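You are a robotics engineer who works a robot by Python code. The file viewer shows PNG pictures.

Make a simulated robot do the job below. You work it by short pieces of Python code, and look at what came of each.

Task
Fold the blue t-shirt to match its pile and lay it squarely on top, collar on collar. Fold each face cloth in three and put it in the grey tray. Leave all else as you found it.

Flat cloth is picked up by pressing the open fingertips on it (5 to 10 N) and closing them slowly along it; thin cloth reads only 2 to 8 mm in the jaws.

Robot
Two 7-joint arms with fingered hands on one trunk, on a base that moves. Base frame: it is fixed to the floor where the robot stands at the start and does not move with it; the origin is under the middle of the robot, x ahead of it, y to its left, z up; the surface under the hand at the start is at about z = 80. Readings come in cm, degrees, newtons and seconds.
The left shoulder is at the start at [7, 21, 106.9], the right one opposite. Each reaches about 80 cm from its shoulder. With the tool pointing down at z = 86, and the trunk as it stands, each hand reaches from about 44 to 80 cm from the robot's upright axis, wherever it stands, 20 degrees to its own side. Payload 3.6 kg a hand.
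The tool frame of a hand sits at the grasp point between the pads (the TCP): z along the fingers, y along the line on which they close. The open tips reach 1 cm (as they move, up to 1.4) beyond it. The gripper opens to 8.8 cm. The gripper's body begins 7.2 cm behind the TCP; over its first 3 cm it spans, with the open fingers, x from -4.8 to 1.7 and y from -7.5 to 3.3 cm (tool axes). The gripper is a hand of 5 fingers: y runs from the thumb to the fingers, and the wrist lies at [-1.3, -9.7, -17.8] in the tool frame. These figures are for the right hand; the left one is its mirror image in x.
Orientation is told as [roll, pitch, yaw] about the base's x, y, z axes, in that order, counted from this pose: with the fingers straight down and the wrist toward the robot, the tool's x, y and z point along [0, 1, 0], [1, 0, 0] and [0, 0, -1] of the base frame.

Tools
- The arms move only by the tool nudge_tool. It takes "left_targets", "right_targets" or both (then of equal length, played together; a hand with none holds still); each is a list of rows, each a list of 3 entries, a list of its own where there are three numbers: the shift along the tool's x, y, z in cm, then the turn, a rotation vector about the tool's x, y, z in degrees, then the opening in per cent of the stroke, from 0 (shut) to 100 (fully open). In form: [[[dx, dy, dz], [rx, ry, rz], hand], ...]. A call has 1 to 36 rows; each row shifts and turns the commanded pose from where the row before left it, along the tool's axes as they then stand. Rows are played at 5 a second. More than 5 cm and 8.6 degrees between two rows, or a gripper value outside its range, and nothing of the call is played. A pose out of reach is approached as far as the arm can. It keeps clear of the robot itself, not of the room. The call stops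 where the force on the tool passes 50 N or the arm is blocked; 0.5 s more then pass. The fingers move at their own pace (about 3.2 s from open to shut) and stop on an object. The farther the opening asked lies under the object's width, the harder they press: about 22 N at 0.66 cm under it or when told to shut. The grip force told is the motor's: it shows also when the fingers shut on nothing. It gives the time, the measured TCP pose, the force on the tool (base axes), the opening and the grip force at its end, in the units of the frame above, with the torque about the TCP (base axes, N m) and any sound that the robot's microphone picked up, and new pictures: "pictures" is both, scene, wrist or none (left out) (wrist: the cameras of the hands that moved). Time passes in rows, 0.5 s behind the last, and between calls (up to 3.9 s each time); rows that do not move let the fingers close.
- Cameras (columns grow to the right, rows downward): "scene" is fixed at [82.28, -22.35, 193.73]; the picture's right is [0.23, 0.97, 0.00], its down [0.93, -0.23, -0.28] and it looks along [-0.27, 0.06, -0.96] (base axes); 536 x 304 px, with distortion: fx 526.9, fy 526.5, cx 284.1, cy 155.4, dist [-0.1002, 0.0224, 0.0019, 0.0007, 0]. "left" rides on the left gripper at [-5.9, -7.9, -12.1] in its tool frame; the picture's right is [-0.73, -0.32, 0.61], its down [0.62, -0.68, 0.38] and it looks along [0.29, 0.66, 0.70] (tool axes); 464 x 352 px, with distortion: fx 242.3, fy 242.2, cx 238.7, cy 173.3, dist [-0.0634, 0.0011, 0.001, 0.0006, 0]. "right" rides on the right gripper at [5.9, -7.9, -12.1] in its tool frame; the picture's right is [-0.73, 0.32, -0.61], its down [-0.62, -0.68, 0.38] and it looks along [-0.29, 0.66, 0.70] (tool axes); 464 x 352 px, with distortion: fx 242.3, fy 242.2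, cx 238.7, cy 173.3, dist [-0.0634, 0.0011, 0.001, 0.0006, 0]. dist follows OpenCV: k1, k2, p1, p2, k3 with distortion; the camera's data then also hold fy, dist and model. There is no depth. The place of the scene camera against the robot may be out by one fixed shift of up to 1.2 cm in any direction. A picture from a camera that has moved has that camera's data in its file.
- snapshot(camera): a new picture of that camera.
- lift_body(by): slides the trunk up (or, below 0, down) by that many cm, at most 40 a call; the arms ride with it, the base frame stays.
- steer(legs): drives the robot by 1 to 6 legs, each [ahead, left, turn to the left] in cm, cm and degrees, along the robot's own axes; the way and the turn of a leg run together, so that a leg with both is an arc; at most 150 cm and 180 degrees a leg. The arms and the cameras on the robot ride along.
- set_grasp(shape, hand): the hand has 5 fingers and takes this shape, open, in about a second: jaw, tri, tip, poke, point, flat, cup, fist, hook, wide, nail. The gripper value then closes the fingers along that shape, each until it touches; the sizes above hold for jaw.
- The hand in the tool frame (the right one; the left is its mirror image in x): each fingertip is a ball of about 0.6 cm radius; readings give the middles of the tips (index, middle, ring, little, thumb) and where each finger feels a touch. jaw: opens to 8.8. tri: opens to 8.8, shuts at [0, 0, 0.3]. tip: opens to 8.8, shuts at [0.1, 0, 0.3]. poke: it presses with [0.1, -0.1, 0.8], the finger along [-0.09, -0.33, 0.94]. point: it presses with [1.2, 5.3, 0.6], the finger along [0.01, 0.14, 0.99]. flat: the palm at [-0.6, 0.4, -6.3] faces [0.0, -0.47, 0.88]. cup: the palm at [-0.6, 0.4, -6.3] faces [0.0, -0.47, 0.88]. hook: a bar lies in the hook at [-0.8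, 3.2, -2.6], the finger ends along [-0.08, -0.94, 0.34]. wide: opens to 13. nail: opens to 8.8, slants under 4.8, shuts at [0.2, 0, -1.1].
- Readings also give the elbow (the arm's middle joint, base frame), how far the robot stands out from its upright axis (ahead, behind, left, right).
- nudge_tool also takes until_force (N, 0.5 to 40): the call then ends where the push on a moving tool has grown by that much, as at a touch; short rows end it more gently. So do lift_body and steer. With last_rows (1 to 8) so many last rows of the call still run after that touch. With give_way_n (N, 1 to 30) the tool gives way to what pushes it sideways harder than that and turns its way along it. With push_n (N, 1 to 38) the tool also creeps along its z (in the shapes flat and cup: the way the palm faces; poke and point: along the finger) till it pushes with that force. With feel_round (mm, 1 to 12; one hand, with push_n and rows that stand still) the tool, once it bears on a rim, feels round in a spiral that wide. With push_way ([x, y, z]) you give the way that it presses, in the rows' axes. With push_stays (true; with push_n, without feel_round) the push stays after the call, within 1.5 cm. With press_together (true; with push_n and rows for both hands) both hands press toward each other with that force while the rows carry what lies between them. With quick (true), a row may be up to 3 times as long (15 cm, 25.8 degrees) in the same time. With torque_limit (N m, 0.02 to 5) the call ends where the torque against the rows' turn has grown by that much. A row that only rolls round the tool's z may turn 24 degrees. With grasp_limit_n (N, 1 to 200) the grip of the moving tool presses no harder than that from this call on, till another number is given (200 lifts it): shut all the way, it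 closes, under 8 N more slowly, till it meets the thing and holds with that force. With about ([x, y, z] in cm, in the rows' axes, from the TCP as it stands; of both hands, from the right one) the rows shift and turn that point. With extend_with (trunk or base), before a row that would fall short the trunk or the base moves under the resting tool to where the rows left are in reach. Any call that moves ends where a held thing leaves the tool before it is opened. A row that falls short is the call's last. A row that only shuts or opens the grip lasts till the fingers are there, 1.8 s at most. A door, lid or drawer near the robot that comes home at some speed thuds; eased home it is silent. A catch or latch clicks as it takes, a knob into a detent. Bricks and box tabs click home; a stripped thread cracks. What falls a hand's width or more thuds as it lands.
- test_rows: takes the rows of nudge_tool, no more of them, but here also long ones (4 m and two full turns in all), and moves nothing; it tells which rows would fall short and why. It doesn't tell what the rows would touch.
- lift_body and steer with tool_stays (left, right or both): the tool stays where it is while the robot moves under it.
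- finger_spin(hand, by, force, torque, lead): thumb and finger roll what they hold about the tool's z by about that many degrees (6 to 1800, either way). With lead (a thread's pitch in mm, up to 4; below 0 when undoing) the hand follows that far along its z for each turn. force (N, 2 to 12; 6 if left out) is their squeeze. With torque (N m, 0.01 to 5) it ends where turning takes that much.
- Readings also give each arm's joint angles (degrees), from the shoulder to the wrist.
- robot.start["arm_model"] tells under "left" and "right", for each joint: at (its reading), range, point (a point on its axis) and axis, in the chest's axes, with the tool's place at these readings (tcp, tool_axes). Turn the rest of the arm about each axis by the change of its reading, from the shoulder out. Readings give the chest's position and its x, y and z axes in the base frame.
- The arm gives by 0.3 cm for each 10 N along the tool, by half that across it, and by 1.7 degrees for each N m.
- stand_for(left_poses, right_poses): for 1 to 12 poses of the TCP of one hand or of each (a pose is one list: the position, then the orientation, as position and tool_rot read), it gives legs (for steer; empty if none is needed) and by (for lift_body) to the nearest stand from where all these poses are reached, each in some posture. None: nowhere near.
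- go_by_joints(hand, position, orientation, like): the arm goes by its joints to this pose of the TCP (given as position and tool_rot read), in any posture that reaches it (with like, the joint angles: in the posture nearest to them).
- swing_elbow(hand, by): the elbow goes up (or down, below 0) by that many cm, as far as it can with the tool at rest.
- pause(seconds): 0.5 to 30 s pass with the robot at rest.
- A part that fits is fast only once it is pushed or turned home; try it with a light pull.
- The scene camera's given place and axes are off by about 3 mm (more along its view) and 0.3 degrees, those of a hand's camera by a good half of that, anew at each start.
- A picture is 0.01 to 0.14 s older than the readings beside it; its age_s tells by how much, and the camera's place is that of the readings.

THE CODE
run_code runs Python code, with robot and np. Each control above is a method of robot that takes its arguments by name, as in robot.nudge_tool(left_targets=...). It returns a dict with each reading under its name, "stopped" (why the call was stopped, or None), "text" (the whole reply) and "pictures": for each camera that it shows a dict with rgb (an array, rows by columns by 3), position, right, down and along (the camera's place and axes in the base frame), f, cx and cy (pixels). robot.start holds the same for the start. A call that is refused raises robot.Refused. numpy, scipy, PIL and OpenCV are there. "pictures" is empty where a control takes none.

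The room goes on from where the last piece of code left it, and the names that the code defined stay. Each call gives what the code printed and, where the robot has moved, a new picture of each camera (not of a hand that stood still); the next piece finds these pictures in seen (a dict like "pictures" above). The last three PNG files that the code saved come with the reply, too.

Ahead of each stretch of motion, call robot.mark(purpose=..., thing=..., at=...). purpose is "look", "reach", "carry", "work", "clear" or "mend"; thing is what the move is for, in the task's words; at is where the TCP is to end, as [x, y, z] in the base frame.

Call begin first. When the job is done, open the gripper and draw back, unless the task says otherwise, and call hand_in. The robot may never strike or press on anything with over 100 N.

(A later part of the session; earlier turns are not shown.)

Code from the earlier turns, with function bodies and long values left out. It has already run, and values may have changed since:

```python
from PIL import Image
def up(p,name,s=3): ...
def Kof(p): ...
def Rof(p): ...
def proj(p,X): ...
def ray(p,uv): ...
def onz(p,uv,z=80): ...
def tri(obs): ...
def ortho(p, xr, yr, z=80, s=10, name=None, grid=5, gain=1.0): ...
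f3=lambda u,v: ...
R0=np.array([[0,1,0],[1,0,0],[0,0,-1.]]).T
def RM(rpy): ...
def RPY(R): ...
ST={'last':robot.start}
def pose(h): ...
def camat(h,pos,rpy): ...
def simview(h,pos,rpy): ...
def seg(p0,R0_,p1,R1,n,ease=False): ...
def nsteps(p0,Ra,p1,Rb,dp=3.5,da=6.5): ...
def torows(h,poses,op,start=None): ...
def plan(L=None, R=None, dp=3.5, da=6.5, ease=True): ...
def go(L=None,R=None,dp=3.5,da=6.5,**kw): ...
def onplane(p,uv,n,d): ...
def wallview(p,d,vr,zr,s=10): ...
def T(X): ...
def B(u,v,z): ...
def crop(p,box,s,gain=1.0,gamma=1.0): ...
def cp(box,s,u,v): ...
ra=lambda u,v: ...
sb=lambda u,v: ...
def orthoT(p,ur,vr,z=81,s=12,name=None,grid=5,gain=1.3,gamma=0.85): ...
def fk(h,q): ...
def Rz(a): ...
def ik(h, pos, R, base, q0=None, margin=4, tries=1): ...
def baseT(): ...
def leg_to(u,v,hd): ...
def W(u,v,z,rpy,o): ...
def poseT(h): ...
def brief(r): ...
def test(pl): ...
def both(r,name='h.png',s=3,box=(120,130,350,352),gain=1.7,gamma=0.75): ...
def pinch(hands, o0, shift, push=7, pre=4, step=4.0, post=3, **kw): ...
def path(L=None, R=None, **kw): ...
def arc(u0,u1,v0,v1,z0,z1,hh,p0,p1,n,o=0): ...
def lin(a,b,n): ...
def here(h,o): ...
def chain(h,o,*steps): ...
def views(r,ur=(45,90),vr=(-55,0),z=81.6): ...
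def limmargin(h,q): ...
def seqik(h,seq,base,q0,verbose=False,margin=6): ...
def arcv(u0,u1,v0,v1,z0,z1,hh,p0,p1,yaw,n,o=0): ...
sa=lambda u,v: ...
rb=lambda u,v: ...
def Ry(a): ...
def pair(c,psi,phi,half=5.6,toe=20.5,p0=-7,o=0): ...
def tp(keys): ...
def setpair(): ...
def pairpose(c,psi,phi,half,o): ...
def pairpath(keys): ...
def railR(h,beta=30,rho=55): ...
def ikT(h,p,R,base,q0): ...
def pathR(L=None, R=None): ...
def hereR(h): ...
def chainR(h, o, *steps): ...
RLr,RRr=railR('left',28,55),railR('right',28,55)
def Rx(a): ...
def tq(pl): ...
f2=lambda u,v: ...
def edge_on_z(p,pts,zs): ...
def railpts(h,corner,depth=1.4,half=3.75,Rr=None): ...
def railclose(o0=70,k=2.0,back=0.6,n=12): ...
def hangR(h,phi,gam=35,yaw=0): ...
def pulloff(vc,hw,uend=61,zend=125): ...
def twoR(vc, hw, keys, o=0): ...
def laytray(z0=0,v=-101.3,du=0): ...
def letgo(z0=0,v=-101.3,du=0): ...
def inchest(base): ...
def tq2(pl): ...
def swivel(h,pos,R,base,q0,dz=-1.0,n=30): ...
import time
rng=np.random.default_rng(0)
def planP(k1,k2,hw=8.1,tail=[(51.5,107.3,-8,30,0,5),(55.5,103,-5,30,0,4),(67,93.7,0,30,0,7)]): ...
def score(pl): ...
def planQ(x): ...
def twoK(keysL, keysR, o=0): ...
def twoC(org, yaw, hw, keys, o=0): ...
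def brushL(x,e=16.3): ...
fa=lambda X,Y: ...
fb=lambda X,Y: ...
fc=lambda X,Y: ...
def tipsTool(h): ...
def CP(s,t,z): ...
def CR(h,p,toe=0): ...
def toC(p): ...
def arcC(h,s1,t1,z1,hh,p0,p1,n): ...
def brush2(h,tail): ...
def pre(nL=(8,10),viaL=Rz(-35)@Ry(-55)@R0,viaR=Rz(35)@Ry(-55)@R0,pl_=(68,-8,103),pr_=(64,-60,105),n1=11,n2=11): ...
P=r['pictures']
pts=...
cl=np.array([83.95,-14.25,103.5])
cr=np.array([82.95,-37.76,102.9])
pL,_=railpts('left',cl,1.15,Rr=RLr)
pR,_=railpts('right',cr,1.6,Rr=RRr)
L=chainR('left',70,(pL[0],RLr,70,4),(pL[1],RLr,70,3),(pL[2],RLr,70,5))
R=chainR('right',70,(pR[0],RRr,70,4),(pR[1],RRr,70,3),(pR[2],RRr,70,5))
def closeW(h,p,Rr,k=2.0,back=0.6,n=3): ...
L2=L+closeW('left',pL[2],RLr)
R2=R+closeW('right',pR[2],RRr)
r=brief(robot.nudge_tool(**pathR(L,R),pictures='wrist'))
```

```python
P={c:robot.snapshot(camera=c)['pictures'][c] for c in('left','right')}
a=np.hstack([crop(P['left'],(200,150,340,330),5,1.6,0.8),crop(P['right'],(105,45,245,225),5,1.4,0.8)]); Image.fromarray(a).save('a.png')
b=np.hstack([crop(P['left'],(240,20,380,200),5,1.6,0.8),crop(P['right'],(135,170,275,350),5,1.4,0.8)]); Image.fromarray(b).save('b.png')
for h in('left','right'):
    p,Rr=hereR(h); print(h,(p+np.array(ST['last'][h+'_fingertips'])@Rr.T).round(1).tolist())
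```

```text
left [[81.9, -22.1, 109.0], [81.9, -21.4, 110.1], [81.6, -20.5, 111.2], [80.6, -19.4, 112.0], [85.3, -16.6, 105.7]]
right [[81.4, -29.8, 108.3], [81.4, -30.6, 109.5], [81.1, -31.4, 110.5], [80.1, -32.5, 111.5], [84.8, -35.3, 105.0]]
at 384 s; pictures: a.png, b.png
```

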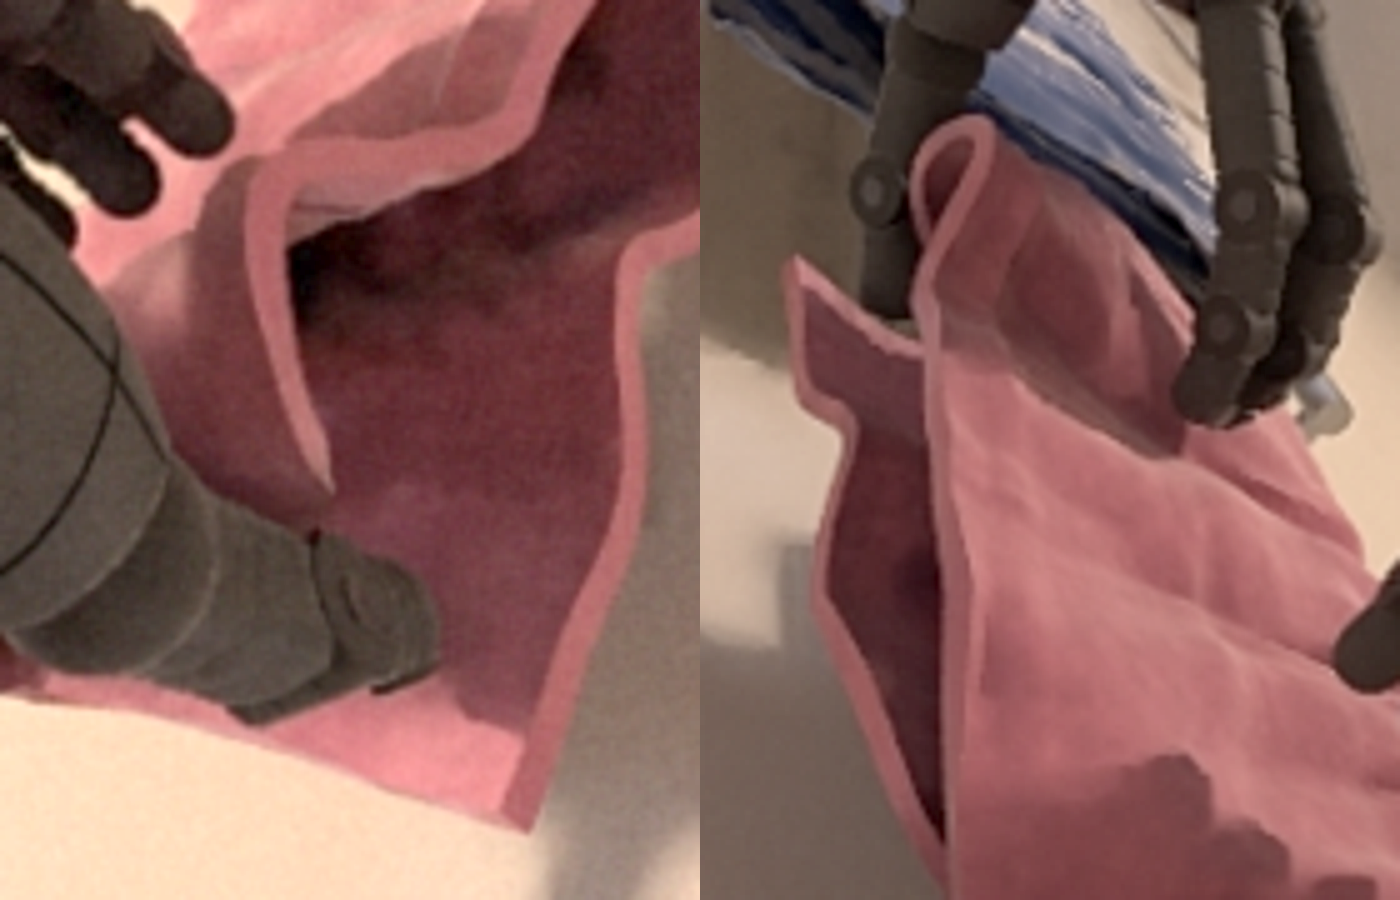

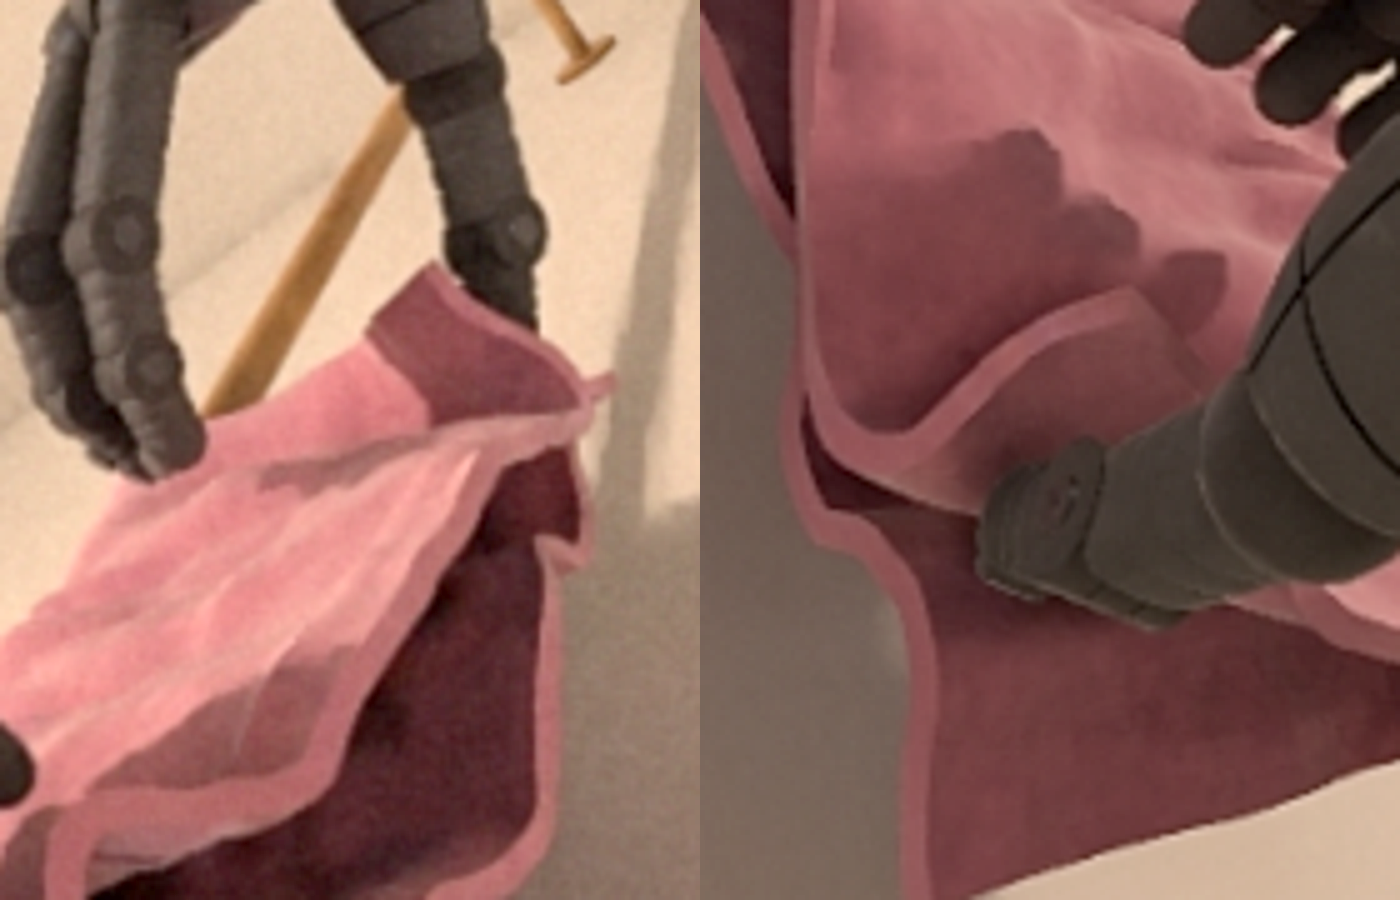

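```python
for k,a,b in [('L apex',(252.4,185),(160,69.4)),('L corner?',(266.6,248.4),(149,95)),('L bend',(303,176),(150,103)),('R corner',(240+435/5,20+262/5),(135+(1130-700)/5,170+290/5)),('R apex',(240+592/5,20+402/5),(135+(870-700)/5,170+455/5)),('R side',(240+366/5,20+332/5),(135+(1228-700)/5,170+392/5))]:
    X,e=tri([(P['left'],a),(P['right'],b)]); print(k,T(X),e)
for t in (14,15,16,17,18): 
    print(t,T(P['left']['position']+ray(P['left'],(266.6,248.4))[0]*t).round(1))
```

```text
L apex [ 80.78 -18.74 103.97] [0.05, 0.05]
L corner? [ 83.87 -17.31 105.21] [0.03, 0.03]
L bend [ 83.04 -21.43 103.7 ] [0.1, 0.1]
R corner [ 82.25 -34.18 104.46] [0.14, 0.14]
R apex [ 85.93 -33.92 103.7 ] [0.27, 0.27]
R side [ 82.89 -34.87 106.58] [0.06, 0.06]
14 [ 84.2 -17.6 105.7]
15 [ 84.8 -17.9 106.4]
16 [ 85.3 -18.3 107.2]
17 [ 85.9 -18.7 107.9]
18 [ 86.4 -19.1 108.6]
at 384 s; pictures: none, as the robot has not moved
```

```python
robot.mark(purpose='work',thing='pink face cloth',at=list(B(83.1,-34.3,105.9)))
r=railclose(k=2.0)
both(r,box=(0,0,464,352),s=2,gain=1.4)
```

```text
t 387.9 stopped: None base (15.06, -37.7, -0.2, 119.02)
  left [ 83.69 -17.75 106.48] [ 108.2  -30.3 -123. ] F [-1.59 -3.45 -1.7 ] open 0.4 grip 21.8 elbow [ 45.   0. 109.]
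  right [ 83.18 -34.25 105.93] [-108.   -30.4  123. ] F [ 1.9  -0.11  0.5 ] open 0.0 grip 21.8 elbow [ 51. -64. 112.]
   left joints allow a turn about the tool's z of: [130.0, -40.0] | right joints allow a turn about the tool's z of: [80.0, -60.0]
at 388 s; pictures: scene, right, left, h.png
```

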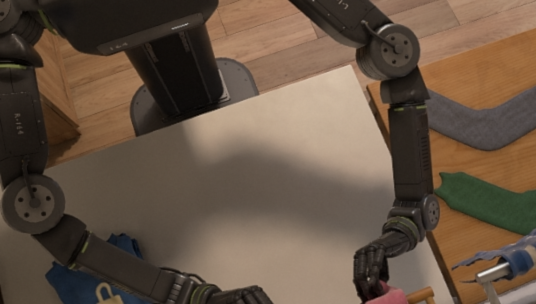

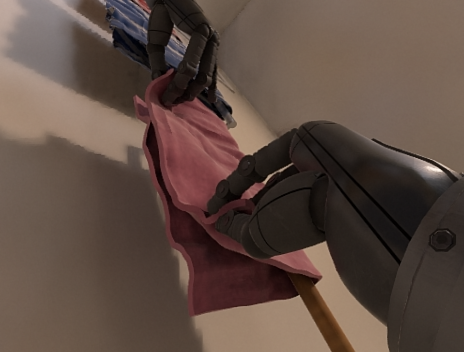

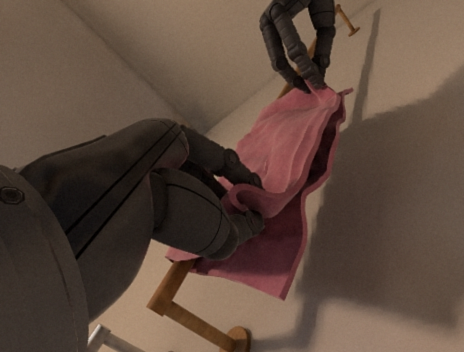

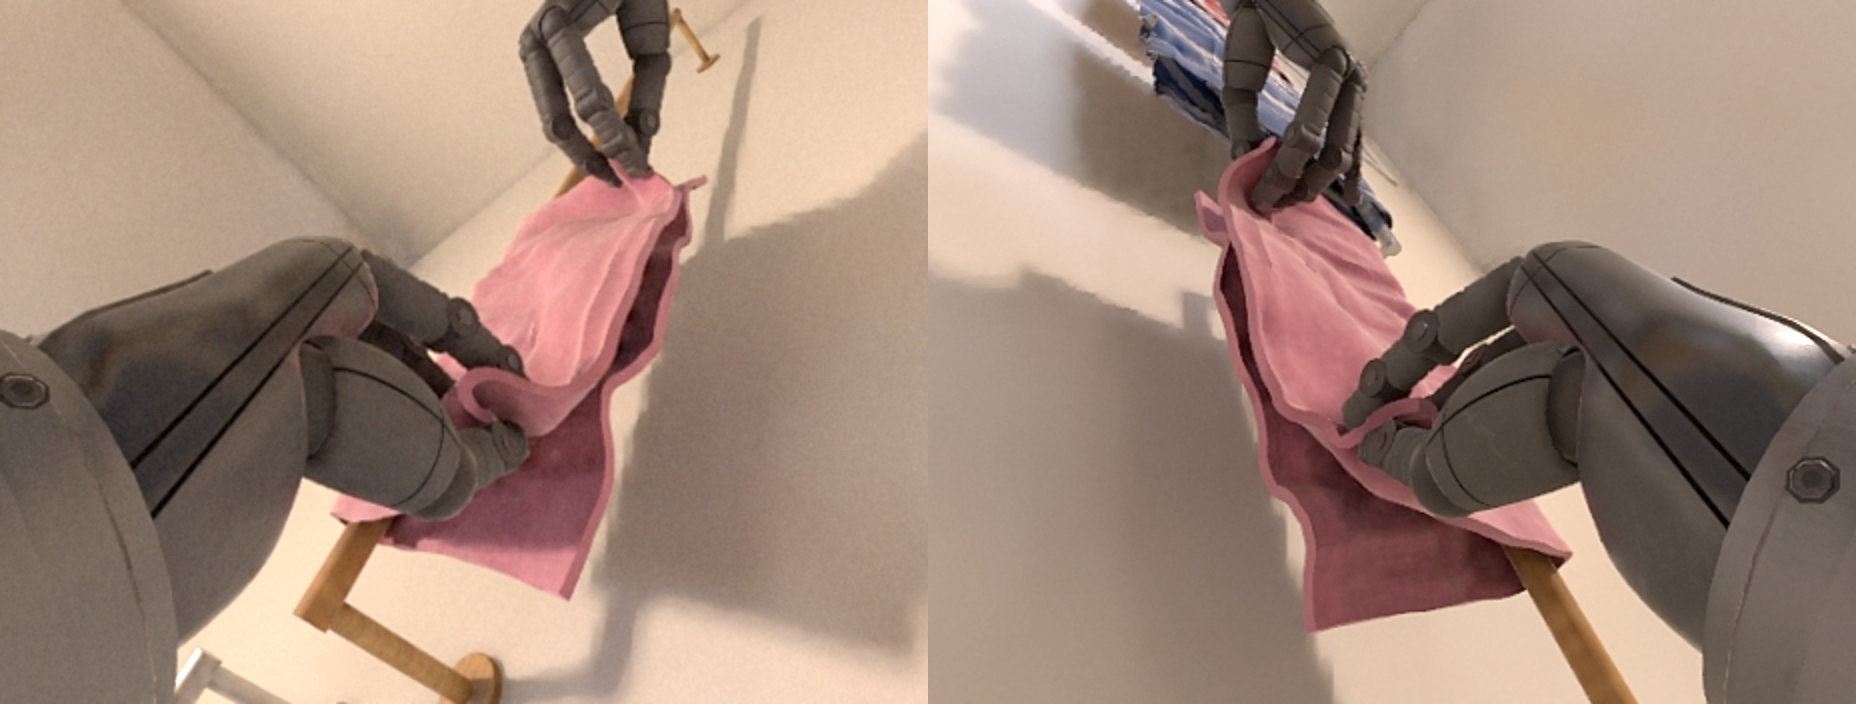

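```python
keys=[(75,110,-105,40,0,8),(67,118,-70,38,0,8),(61.5,125,-35,35,0,8)]
L,R=twoR(-26,8.15,keys); pl=pathR(L,R); print(score(pl)); print([round(max(np.linalg.norm(x[i]) for x in pl[h+'_targets']),1) for h in('left','right') for i in(0,1)])
keys2=keys+[(57,117,-18,32,0,5,-28),(54.5,107.5,-8,30,0,5,-30)]
L2,R2=twoR(-26,8.15,keys2); print(score(pathR(L2,R2)))
```

```text
(2, 'l:7,8 row 7: joint 6, 7 at its end ; short by 1.0 cm and 6.0 ')
[np.float64(1.5), np.float64(6.9), np.float64(1.5), np.float64(6.9)]
(8, 'l:7,8,25,26,27,28,30 row 7: joint 6, 7 at its end ; short by 1.0 cm and 6.0 r:33 row 33: joint 4 at its end ; short by 1.1 cm and 1.0 ')
at 388 s; pictures: scene
```

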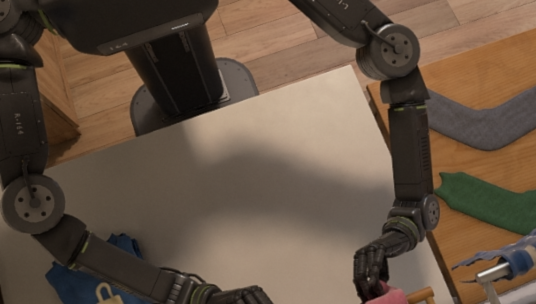

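```python
def pull(x):
    u1,z1,u2,z2,u3,z3,v3,aL1,pL1,pL2,tL2,pL3,tL3,aR1,pR1,pR2,tR2,pR3,tR3=x
    out=[]
    for h,s,a1,p1,p2,t2,p3,t3 in(('left',1,aL1,pL1,pL2,tL2,pL3,tL3),('right',-1,aR1,pR1,pR2,tR2,pR3,tR3)):
        out.append(chainR(h,0,((u1,-26+s*8.2,z1),Rx(s*a1)@Ry(p1)@R0,0,8),((u2,(-52+v3)/3+s*8.15,z2),hangR(h,p2,t2),0,9),((u3,v3+s*8.1,z3),hangR(h,p3,t3),0,9),((55,-30+s*8.1,108),hangR(h,-8,28),0,8)))
    return out
x0=np.array([75,109.5,67,114.5,59.5,116,-28, 25,-92,-60,20,-30,28, 25,-92,-60,20,-30,28.]); sg=np.array([1.5,1.5,1.5,2,1,2.5,2, 15,10,10,14,10,10, 15,10,10,14,10,10.])
def okrows(pl): return all(np.linalg.norm(x[0])<=5 and np.linalg.norm(x[1])<=8.5 for v in pl.values() for x in v)
print(score(pathR(*pull(x0))),okrows(pathR(*pull(x0))))
res=[]; t0=time.time()
while time.time()-t0<60:
    x=x0+sg*rng.uniform(-1,1,len(x0)); pl=pathR(*pull(x))
    if not okrows(pl): continue
    n,s_=score(pl); res.append((n,x.round(0).tolist(),s_))
    if sum(a[0]==0 for a in res)>=10: break
res.sort(key=lambda a:a[0]); print(len(res))
for a in res[:14]: print(a)
```

```text
(19, "l:22,23,24,26,27,29 row 22: joint 4 at its end ; short by 1.0 cm and 3.0 r:22,23,24,25,26,27,28,29,30,31,32,33,34 row 22: the arm would meet the robot's body; short by 0.3 cm and 1.0 ") True
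117
(3, [76.0, 111.0, 68.0, 113.0, 60.0, 118.0, -29.0, 24.0, -100.0, -64.0, 17.0, -32.0, 33.0, 37.0, -94.0, -67.0, 31.0, -37.0, 30.0], 'l:28,30,32 row 28: joint 4 at its end ; short by 1.0 cm and 3.0 ')
(4, [75.0, 110.0, 67.0, 116.0, 59.0, 118.0, -27.0, 14.0, -91.0, -54.0, 18.0, -30.0, 33.0, 36.0, -94.0, -53.0, 29.0, -38.0, 31.0], 'l:23,27,29,31 row 23: joint 4 at its end ; short by 1.1 cm and 3.0 ')
(4, [76.0, 108.0, 68.0, 115.0, 60.0, 117.0, -26.0, 13.0, -96.0, -58.0, 14.0, -28.0, 36.0, 30.0, -101.0, -68.0, 33.0, -39.0, 35.0], 'l:31,32,33,34 row 31: joint 4 at its end ; short by 1.7 cm and 3.0 ')
(5, [76.0, 109.0, 68.0, 116.0, 60.0, 115.0, -27.0, 28.0, -83.0, -67.0, 28.0, -31.0, 23.0, 11.0, -83.0, -69.0, 30.0, -32.0, 36.0], 'l:24,25,26,28,31 row 24: joint 4 at its end ; short by 1.1 cm and 4.0 ')
(5, [75.0, 109.0, 66.0, 115.0, 59.0, 114.0, -27.0, 15.0, -90.0, -65.0, 20.0, -22.0, 33.0, 33.0, -100.0, -68.0, 28.0, -30.0, 35.0], 'l:21,23,29,30,32 row 21: joint 4 at its end ; short by 1.0 cm and 5.0 ')
(5, [76.0, 108.0, 67.0, 113.0, 60.0, 116.0, -26.0, 30.0, -99.0, -60.0, 29.0, -37.0, 34.0, 40.0, -97.0, -66.0, 24.0, -38.0, 34.0], 'l:27,28,29,30,32 row 27: joint 4 at its end ; short by 0.7 cm and 3.0 ')
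(5, [76.0, 109.0, 66.0, 113.0, 59.0, 115.0, -29.0, 22.0, -93.0, -51.0, 32.0, -38.0, 21.0, 26.0, -96.0, -63.0, 34.0, -21.0, 20.0], 'l:22,23,24,25,26 row 22: joint 4 at its end ; short by 1.1 cm and 2.0 ')
(6, [75.0, 109.0, 68.0, 113.0, 59.0, 117.0, -29.0, 21.0, -84.0, -67.0, 30.0, -32.0, 22.0, 40.0, -90.0, -66.0, 27.0, -33.0, 29.0], 'l:22,23,24,25,26,28 row 22: joint 4 at its end ; short by 1.3 cm and 4.0 ')
(6, [75.0, 108.0, 68.0, 115.0, 59.0, 116.0, -30.0, 35.0, -98.0, -64.0, 31.0, -36.0, 32.0, 12.0, -91.0, -55.0, 22.0, -20.0, 30.0], 'l:23,24,25,26,27,29 row 23: joint 4 at its end ; short by 1.1 cm and 3.0 ')
(6, [76.0, 111.0, 68.0, 113.0, 59.0, 118.0, -30.0, 21.0, -84.0, -64.0, 28.0, -34.0, 26.0, 15.0, -84.0, -51.0, 24.0, -22.0, 25.0], 'l:22,23,24,25,26,27 row 22: joint 4 at its end ; short by 0.8 cm and 2.0 ')
(6, [75.0, 111.0, 67.0, 116.0, 60.0, 118.0, -29.0, 25.0, -89.0, -70.0, 21.0, -31.0, 24.0, 28.0, -88.0, -57.0, 31.0, -31.0, 32.0], 'l:21,22,23,24,26,28 row 21: joint 4 at its end ; short by 0.5 cm and 2.0 ')
(6, [75.0, 110.0, 66.0, 113.0, 60.0, 115.0, -28.0, 13.0, -99.0, -57.0, 13.0, -28.0, 29.0, 26.0, -84.0, -61.0, 32.0, -28.0, 33.0], 'l:20,21,23,27,29,31 row 20: joint 4 at its end ; short by 0.4 cm and 1.0 ')
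(6, [76.0, 111.0, 66.0, 113.0, 59.0, 115.0, -29.0, 13.0, -92.0, -52.0, 34.0, -33.0, 26.0, 30.0, -94.0, -52.0, 28.0, -28.0, 31.0], 'l:22,23,24,25,26,28 row 22: joint 4 at its end ; short by 0.4 cm and 1.0 ')
(6, [76.0, 109.0, 68.0, 115.0, 59.0, 117.0, -27.0, 40.0, -95.0, -69.0, 16.0, -28.0, 29.0, 11.0, -101.0, -61.0, 31.0, -39.0, 35.0], 'l:21,22,23,24,27,29 row 21: joint 4 at its end ; short by 0.8 cm and 2.0 ')
at 388 s; pictures: scene
```

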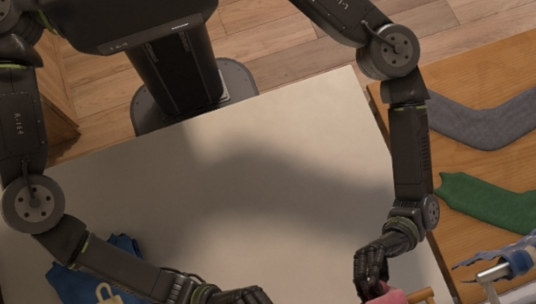

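```python
def pull(x):
    u1,z1,u2,z2,u3,z3,v3,aL1,pL1,pL2,tL2,pL3,tL3,aR1,pR1,pR2,tR2,pR3,tR3=x
    out=[]
    for h,s,a1,p1,p2,t2,p3,t3 in(('left',1,aL1,pL1,pL2,tL2,pL3,tL3),('right',-1,aR1,pR1,pR2,tR2,pR3,tR3)):
        out.append(chainR(h,0,((u1,-26+s*8.2,z1),Rx(s*a1)@Ry(p1)@R0,0,8),((u2,(-52+v3)/3+s*8.15,z2),hangR(h,p2,t2),0,9),((u3,v3+s*8.1,z3),hangR(h,p3,t3),0,9),((56,-30+s*8.1,108.5),hangR(h,-4,30),0,8)))
    return out
x0=np.array([76,109.5,69,114.5,62,116,-28, 22,-92,-58,22,-22,32, 32,-95,-62,28,-25,32.]); sg=np.array([1,1,1,1.5,1,1.5,1.5, 8,6,6,8,6,5, 8,6,6,8,6,5.])
print(score(pathR(*pull(x0))),okrows(pathR(*pull(x0))))
res=[]
for it in range(20):
    x=x0+sg*rng.uniform(-1,1,len(x0)); n,s_=score(pathR(*pull(x))); res.append((n,s_))
print(res)
```

```text
(0, 'OK') True
[(0, 'OK'), (0, 'OK'), (0, 'OK'), (0, 'OK'), (0, 'OK'), (0, 'OK'), (0, 'OK'), (0, 'OK'), (0, 'OK'), (0, 'OK'), (0, 'OK'), (0, 'OK'), (0, 'OK'), (0, 'OK'), (0, 'OK'), (0, 'OK'), (0, 'OK'), (0, 'OK'), (0, 'OK'), (0, 'OK')]
at 388 s; pictures: scene
```

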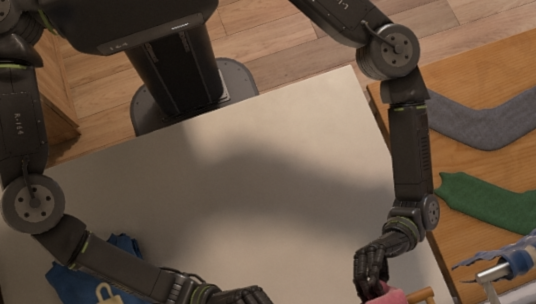

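```python
L,R=pull(x0)
robot.mark(purpose='carry',thing='pink face cloth',at=list(B(*R[-1][0])))
r=brief(robot.nudge_tool(**pathR(L[:13],R[:13]),pictures='both'))
print(r['left_joint angles'],r['right_joint angles'])
both(r,box=(0,0,464,352),s=2,gain=1.4)
print(score(pathR(L[13:],R[13:])))
```

```text
t 391.2 stopped: None base (15.06, -37.7, -0.2, 118.98)
  left [ 71.94 -18.18 112.51] [ 15.2 -71.8 -27.4] F [-0.94 -2.11 -2.  ] open 0.34 grip 21.9 elbow [ 33.  10. 109.]
  right [ 71.97 -34.42 112.55] [-32.3 -73.1  48.5] F [ 2.01 -0.02 -0.1 ] open 0.0 grip 21.9 elbow [ 48. -71. 108.]
   left joints allow a turn about the tool's z of: [250.0, -90.0] | right joints allow a turn about the tool's z of: [70.0, -130.0]
[43.9, 65.1, -57.6, 125.2, -48.1, -42.9, 104.7] [67.3, 28.3, -86.2, 113.8, -45.2, -65.1, 89.6]
(0, 'OK')
at 391 s; pictures: scene, right, left, h.png
```

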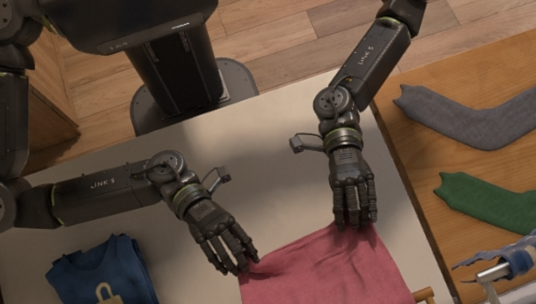

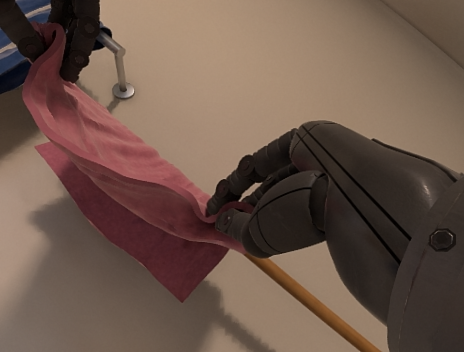

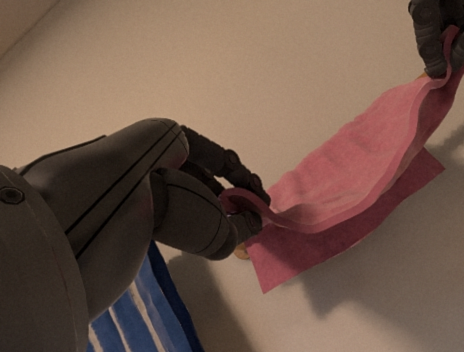

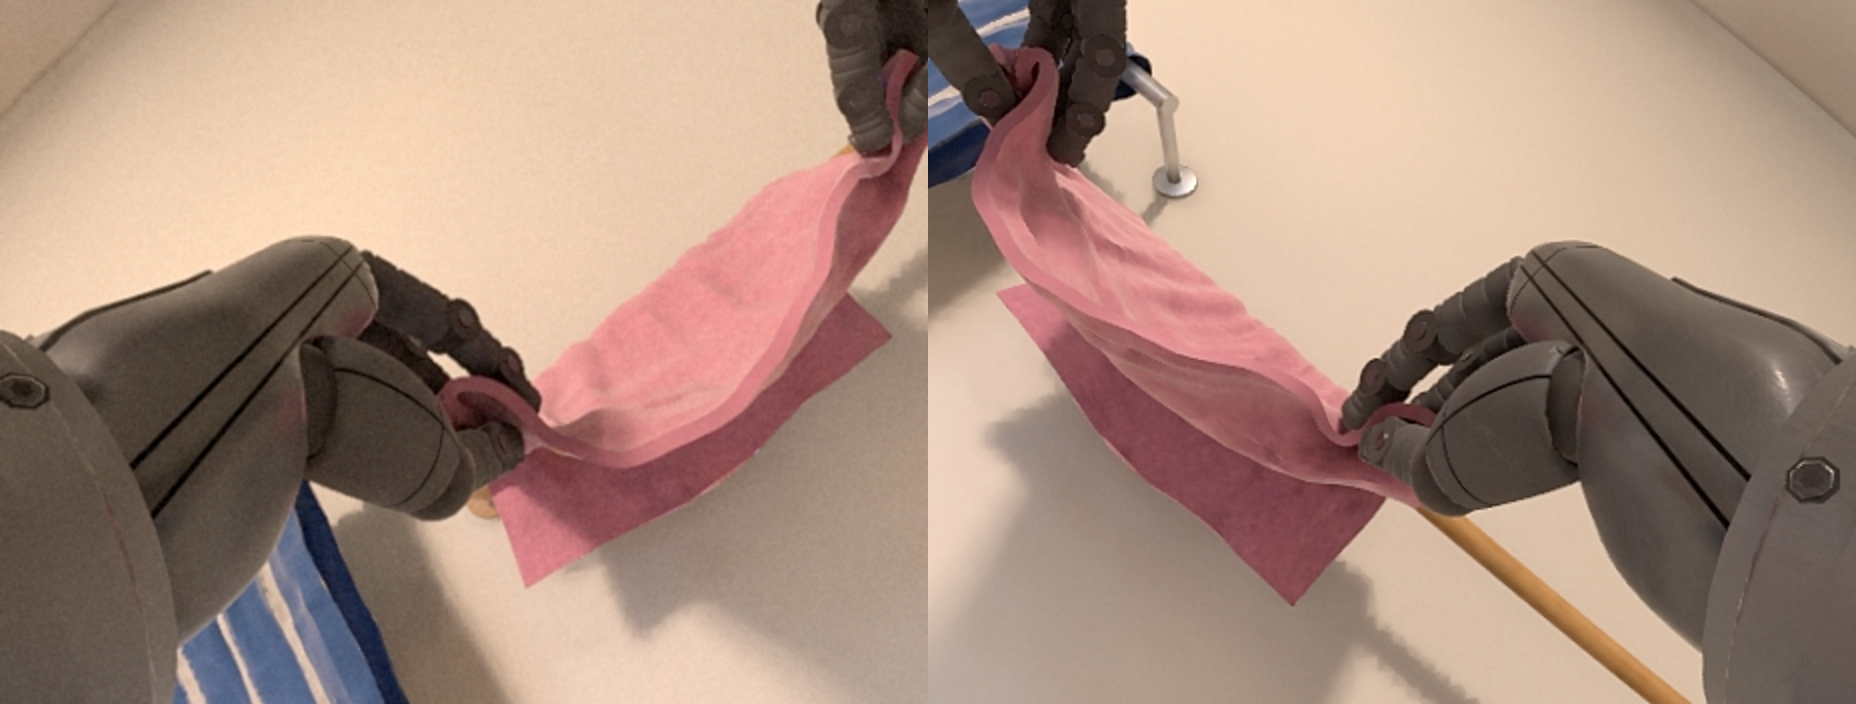

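```python
n=len(L)-13
L2=[(p+[0,0.3*(i+1)/n,0],Rr,o) for i,(p,Rr,o) in enumerate(L[13:])]; R2=[(p-[0,0.3*(i+1)/n,0],Rr,o) for i,(p,Rr,o) in enumerate(R[13:])]
pl=pathR(L2,R2)
if tq(pl):
    r=brief(robot.nudge_tool(**pl,pictures='both'))
    print(r['left_joint angles'],r['right_joint angles'])
    both(r,box=(0,0,464,352),s=2,gain=1.4)
    Image.fromarray(crop(r['pictures']['scene'],(130,60,400,304),4,1.3,0.85)).save('s.png')
```

```text
['every row is in reach']
t 396.3 stopped: None base (15.06, -37.7, -0.2, 118.92)
  left [ 56.02 -21.55 108.52] [-29.7  -4.1  -0.2] F [-0.36 -0.56 -1.3 ] open 0.0 grip 21.5 elbow [ 30.  13. 118.]
  right [ 55.99 -38.34 108.5 ] [30.1 -3.9 -0.2] F [0.18 0.68 0.  ] open 0.0 grip 22.6 elbow [ 46. -78. 124.]
   left joints allow a turn about the tool's z of: [130.0, 0.0] | right joints allow a turn about the tool's z of: [130.0, -60.0]
[73.1, 80.0, -62.5, 143.9, 68.2, -57.4, 79.2] [101.1, 42.6, -92.0, 140.4, 51.5, -70.0, 117.1]
at 396 s; pictures: scene, right, left, h.png, s.png
```

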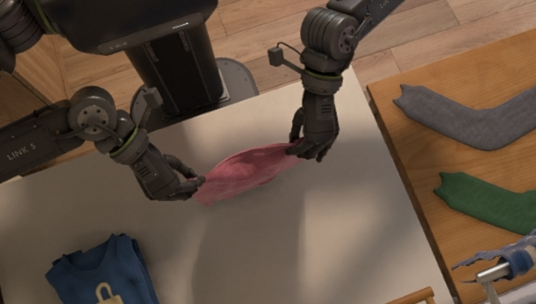

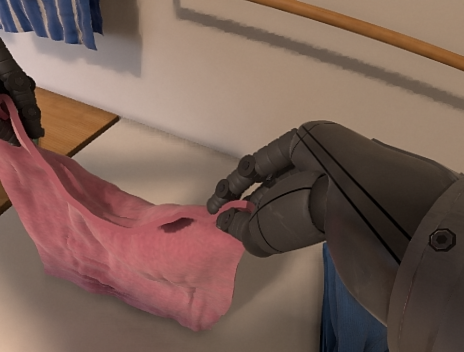

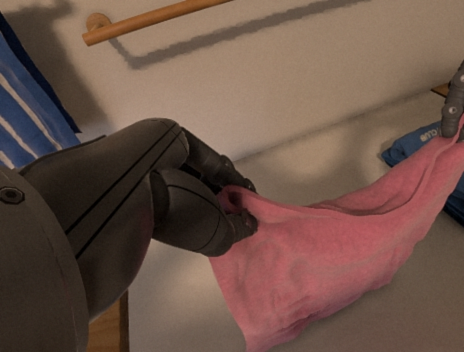

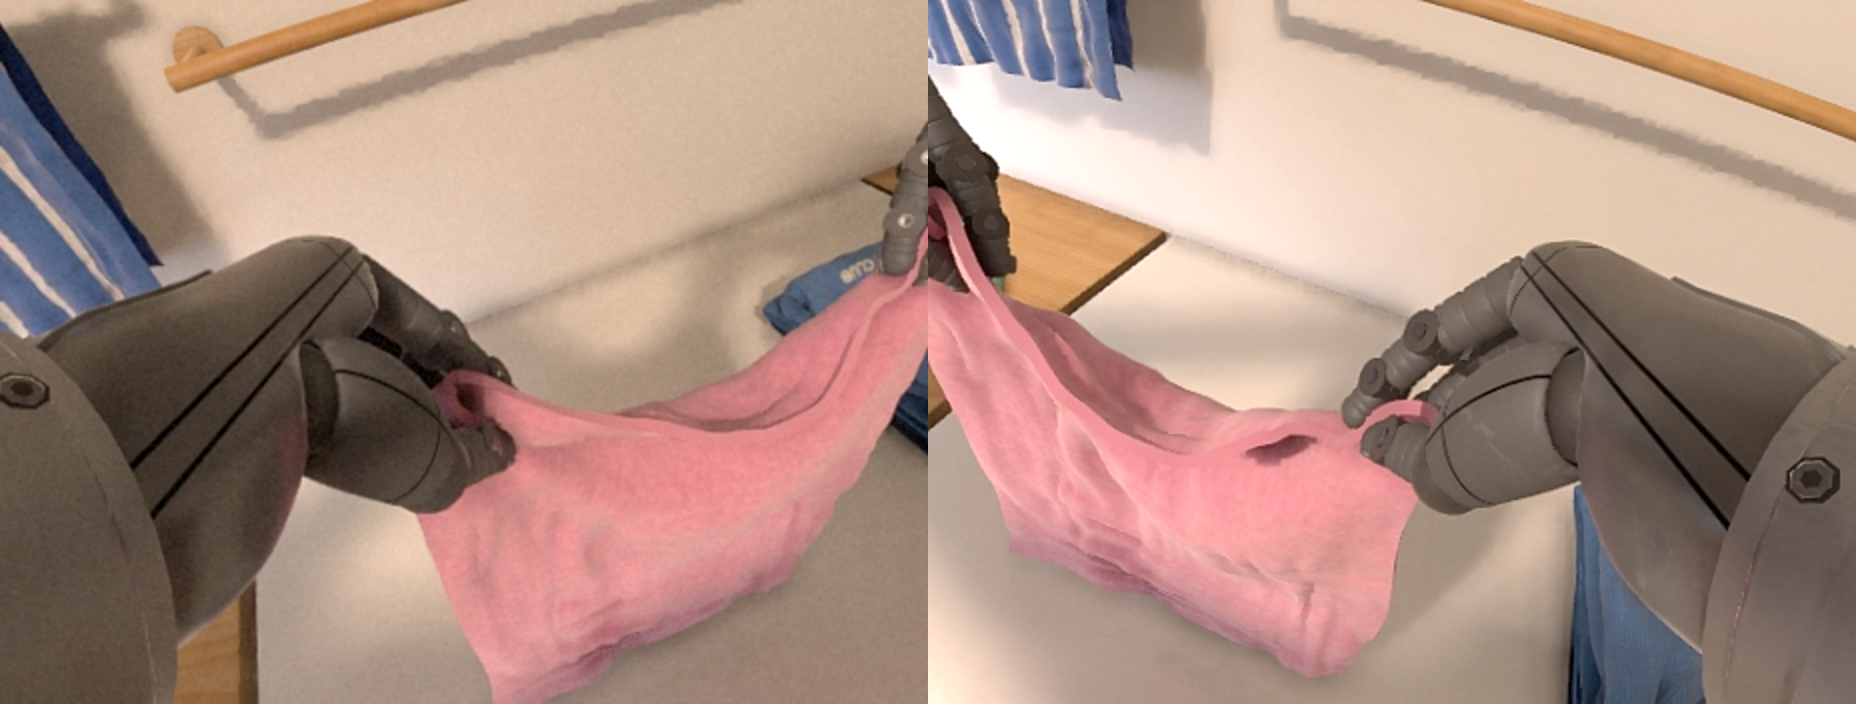

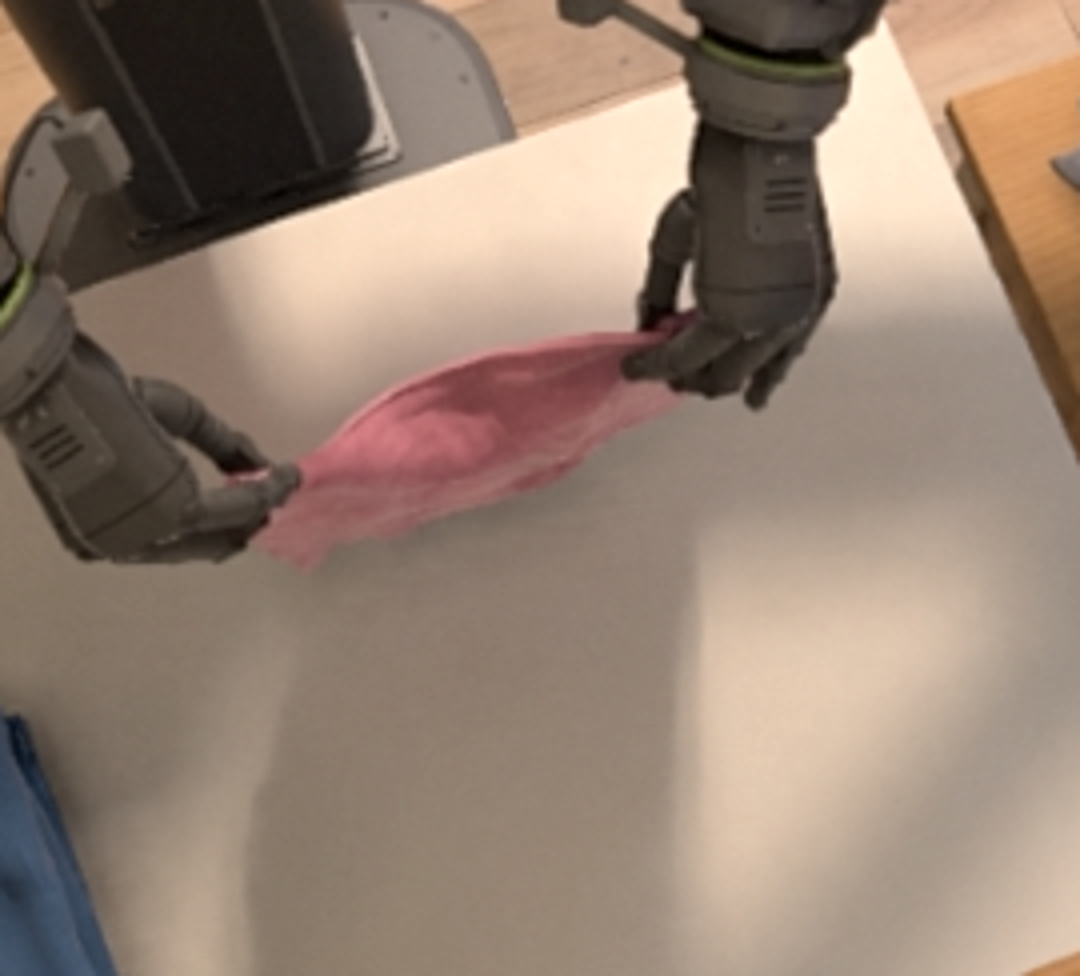

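```python
P={c:robot.snapshot(camera=c)['pictures'][c] for c in('left','right','scene')}
both(P,box=(0,0,464,352),s=2,gain=1.4)
Image.fromarray(crop(P['scene'],(130,60,400,304),4,1.3,0.85)).save('s.png')
```

```text
at 400 s; pictures: h.png, s.png
```

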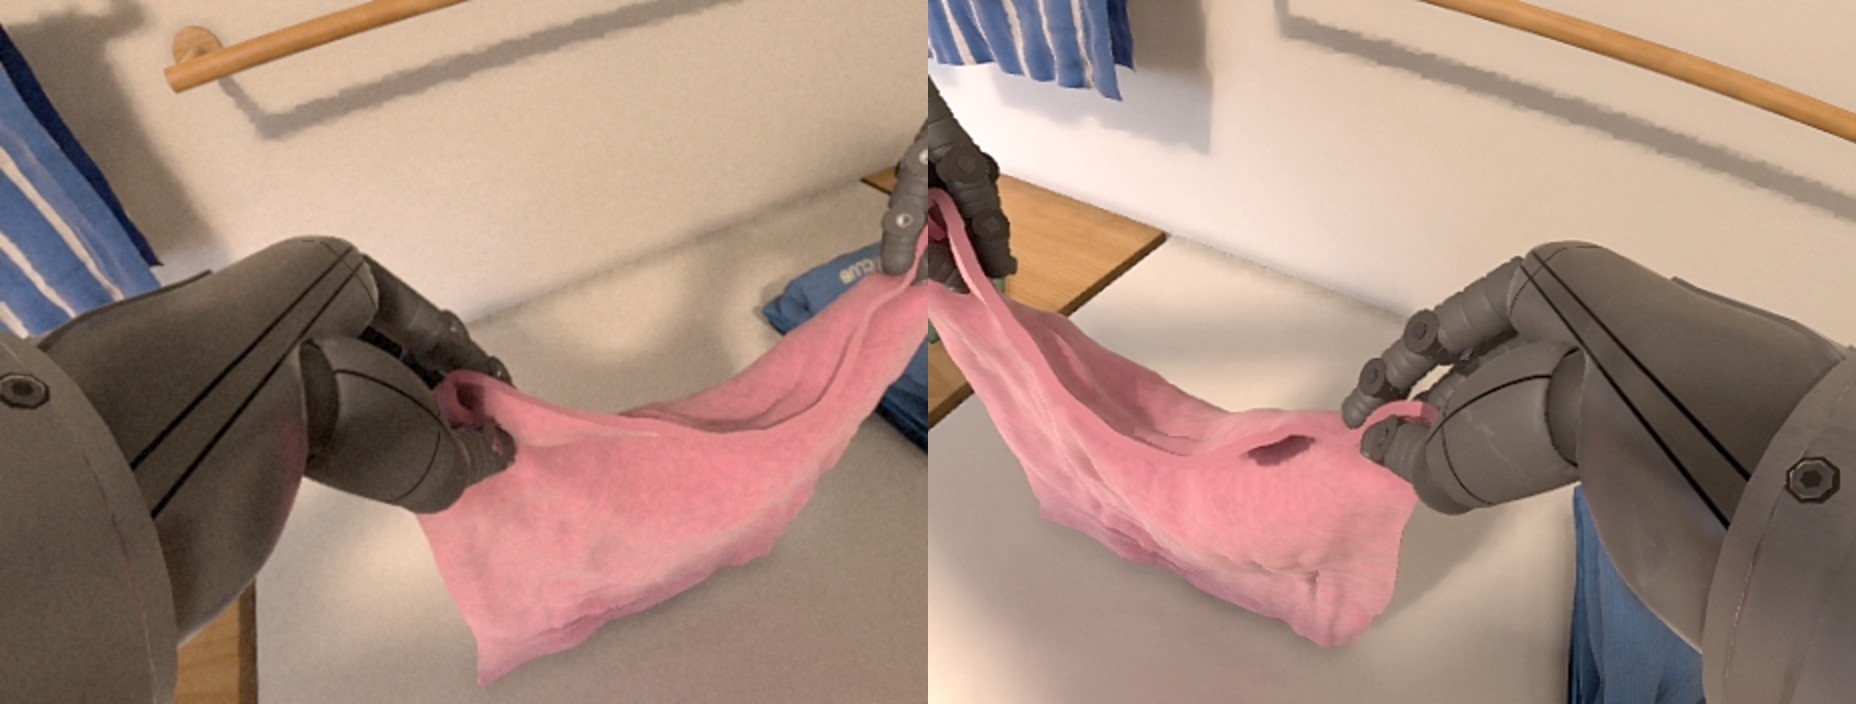

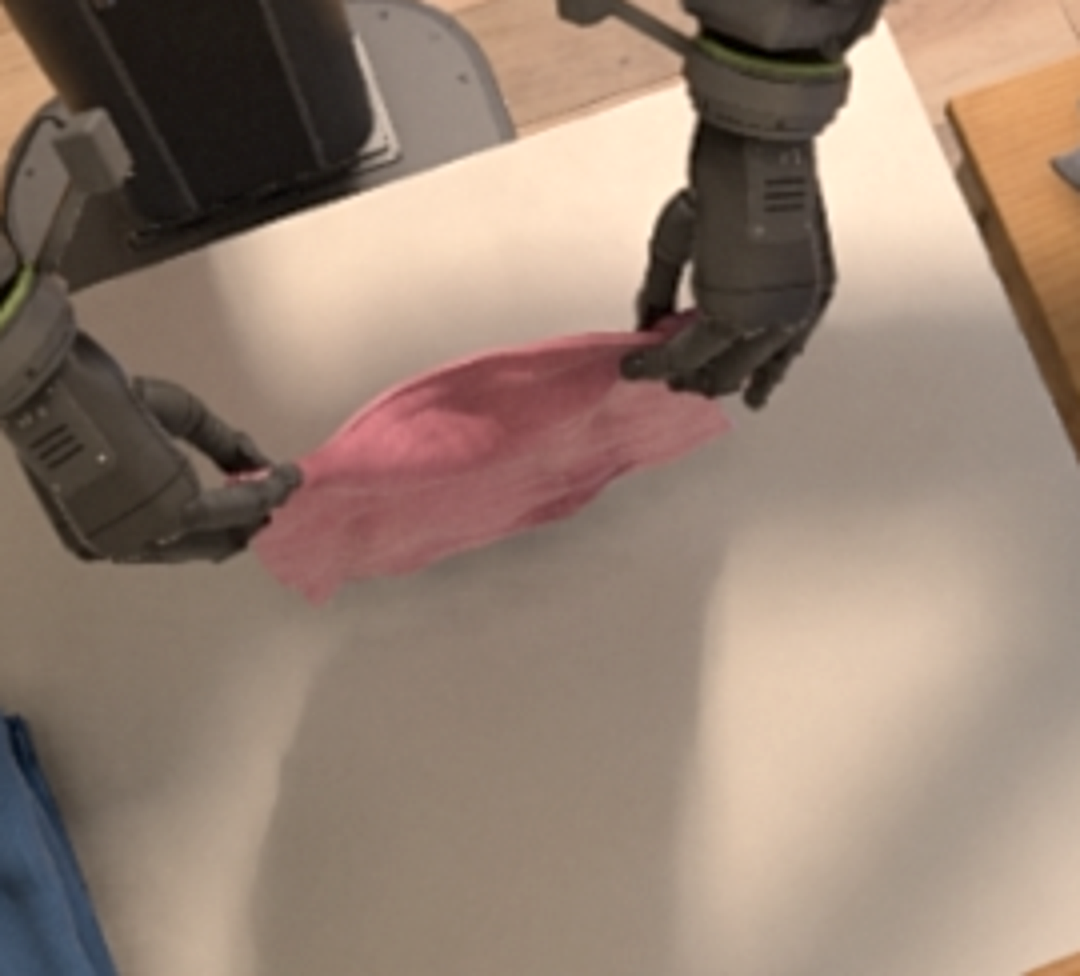

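```python
fs=lambda X,Y:(130+(X+.5)/4-.5,60+(Y+.5)/4-.5)
X,e=tri([(P['left'],f2(481,685)),(P['right'],f2(1041-928,514)),(P['scene'],fs(730,428))]); print(T(X),e)
X,e=tri([(P['left'],f2(770,553)),(P['right'],f2(1345-928,646)),(P['scene'],fs(320,604))]); print(T(X),e)
L,R=twoR(-30,8.6,[(57.5,104.8,-4,30,0,3),(60.5,102.3,-3,30,0,3),(70,94,0,30,0,7),(78,86.5,0,25,0,6),(81.5,82.9,0,22,0,5)])
pl=pathR(L,R); print(score(pl))
```

```text
[ 54.68 -16.07  85.85] [0.05, 0.11, 0.08]
[ 55.66 -39.28  82.01] [0.41, 0.48, 0.39]
(0, 'OK')
at 400 s; pictures: scene
```

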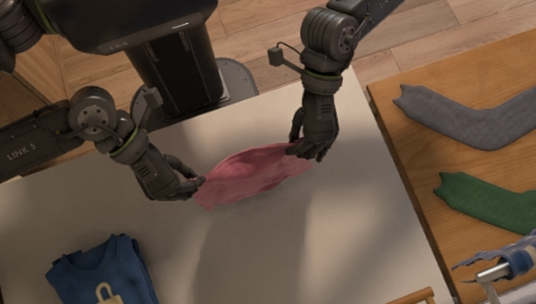

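```python
a=np.hstack([crop(P['left'],(340,190,450,300),6,1.5,0.8),crop(P['right'],(150,235,260,345),6,1.2,0.8),crop(P['scene'],(180,170,235,225),12,1.4,0.8)]); Image.fromarray(a).save('a.png')
for a_ in [(835,460),(813,490),(790,525),(770,553),(735,565)]:
    for b_ in [(1392,605),(1360,643),(1330,645),(1295,622)]:
        X,e=tri([(P['left'],f2(*a_)),(P['right'],f2(b_[0]-928,b_[1]))])
        if e[0]<0.25: print(a_,b_,T(X),e)
```

```text
(835, 460) (1392, 605) [ 56.14 -40.85  93.2 ] [0.22, 0.22]
(790, 525) (1360, 643) [ 55.89 -40.1   85.01] [0.1, 0.1]
(790, 525) (1295, 622) [ 54.01 -36.27  92.16] [0.08, 0.08]
(770, 553) (1330, 645) [ 55.27 -38.26  83.51] [0.21, 0.21]
(735, 565) (1330, 645) [ 56.86 -38.09  76.92] [0.07, 0.07]
at 400 s; pictures: a.png
```

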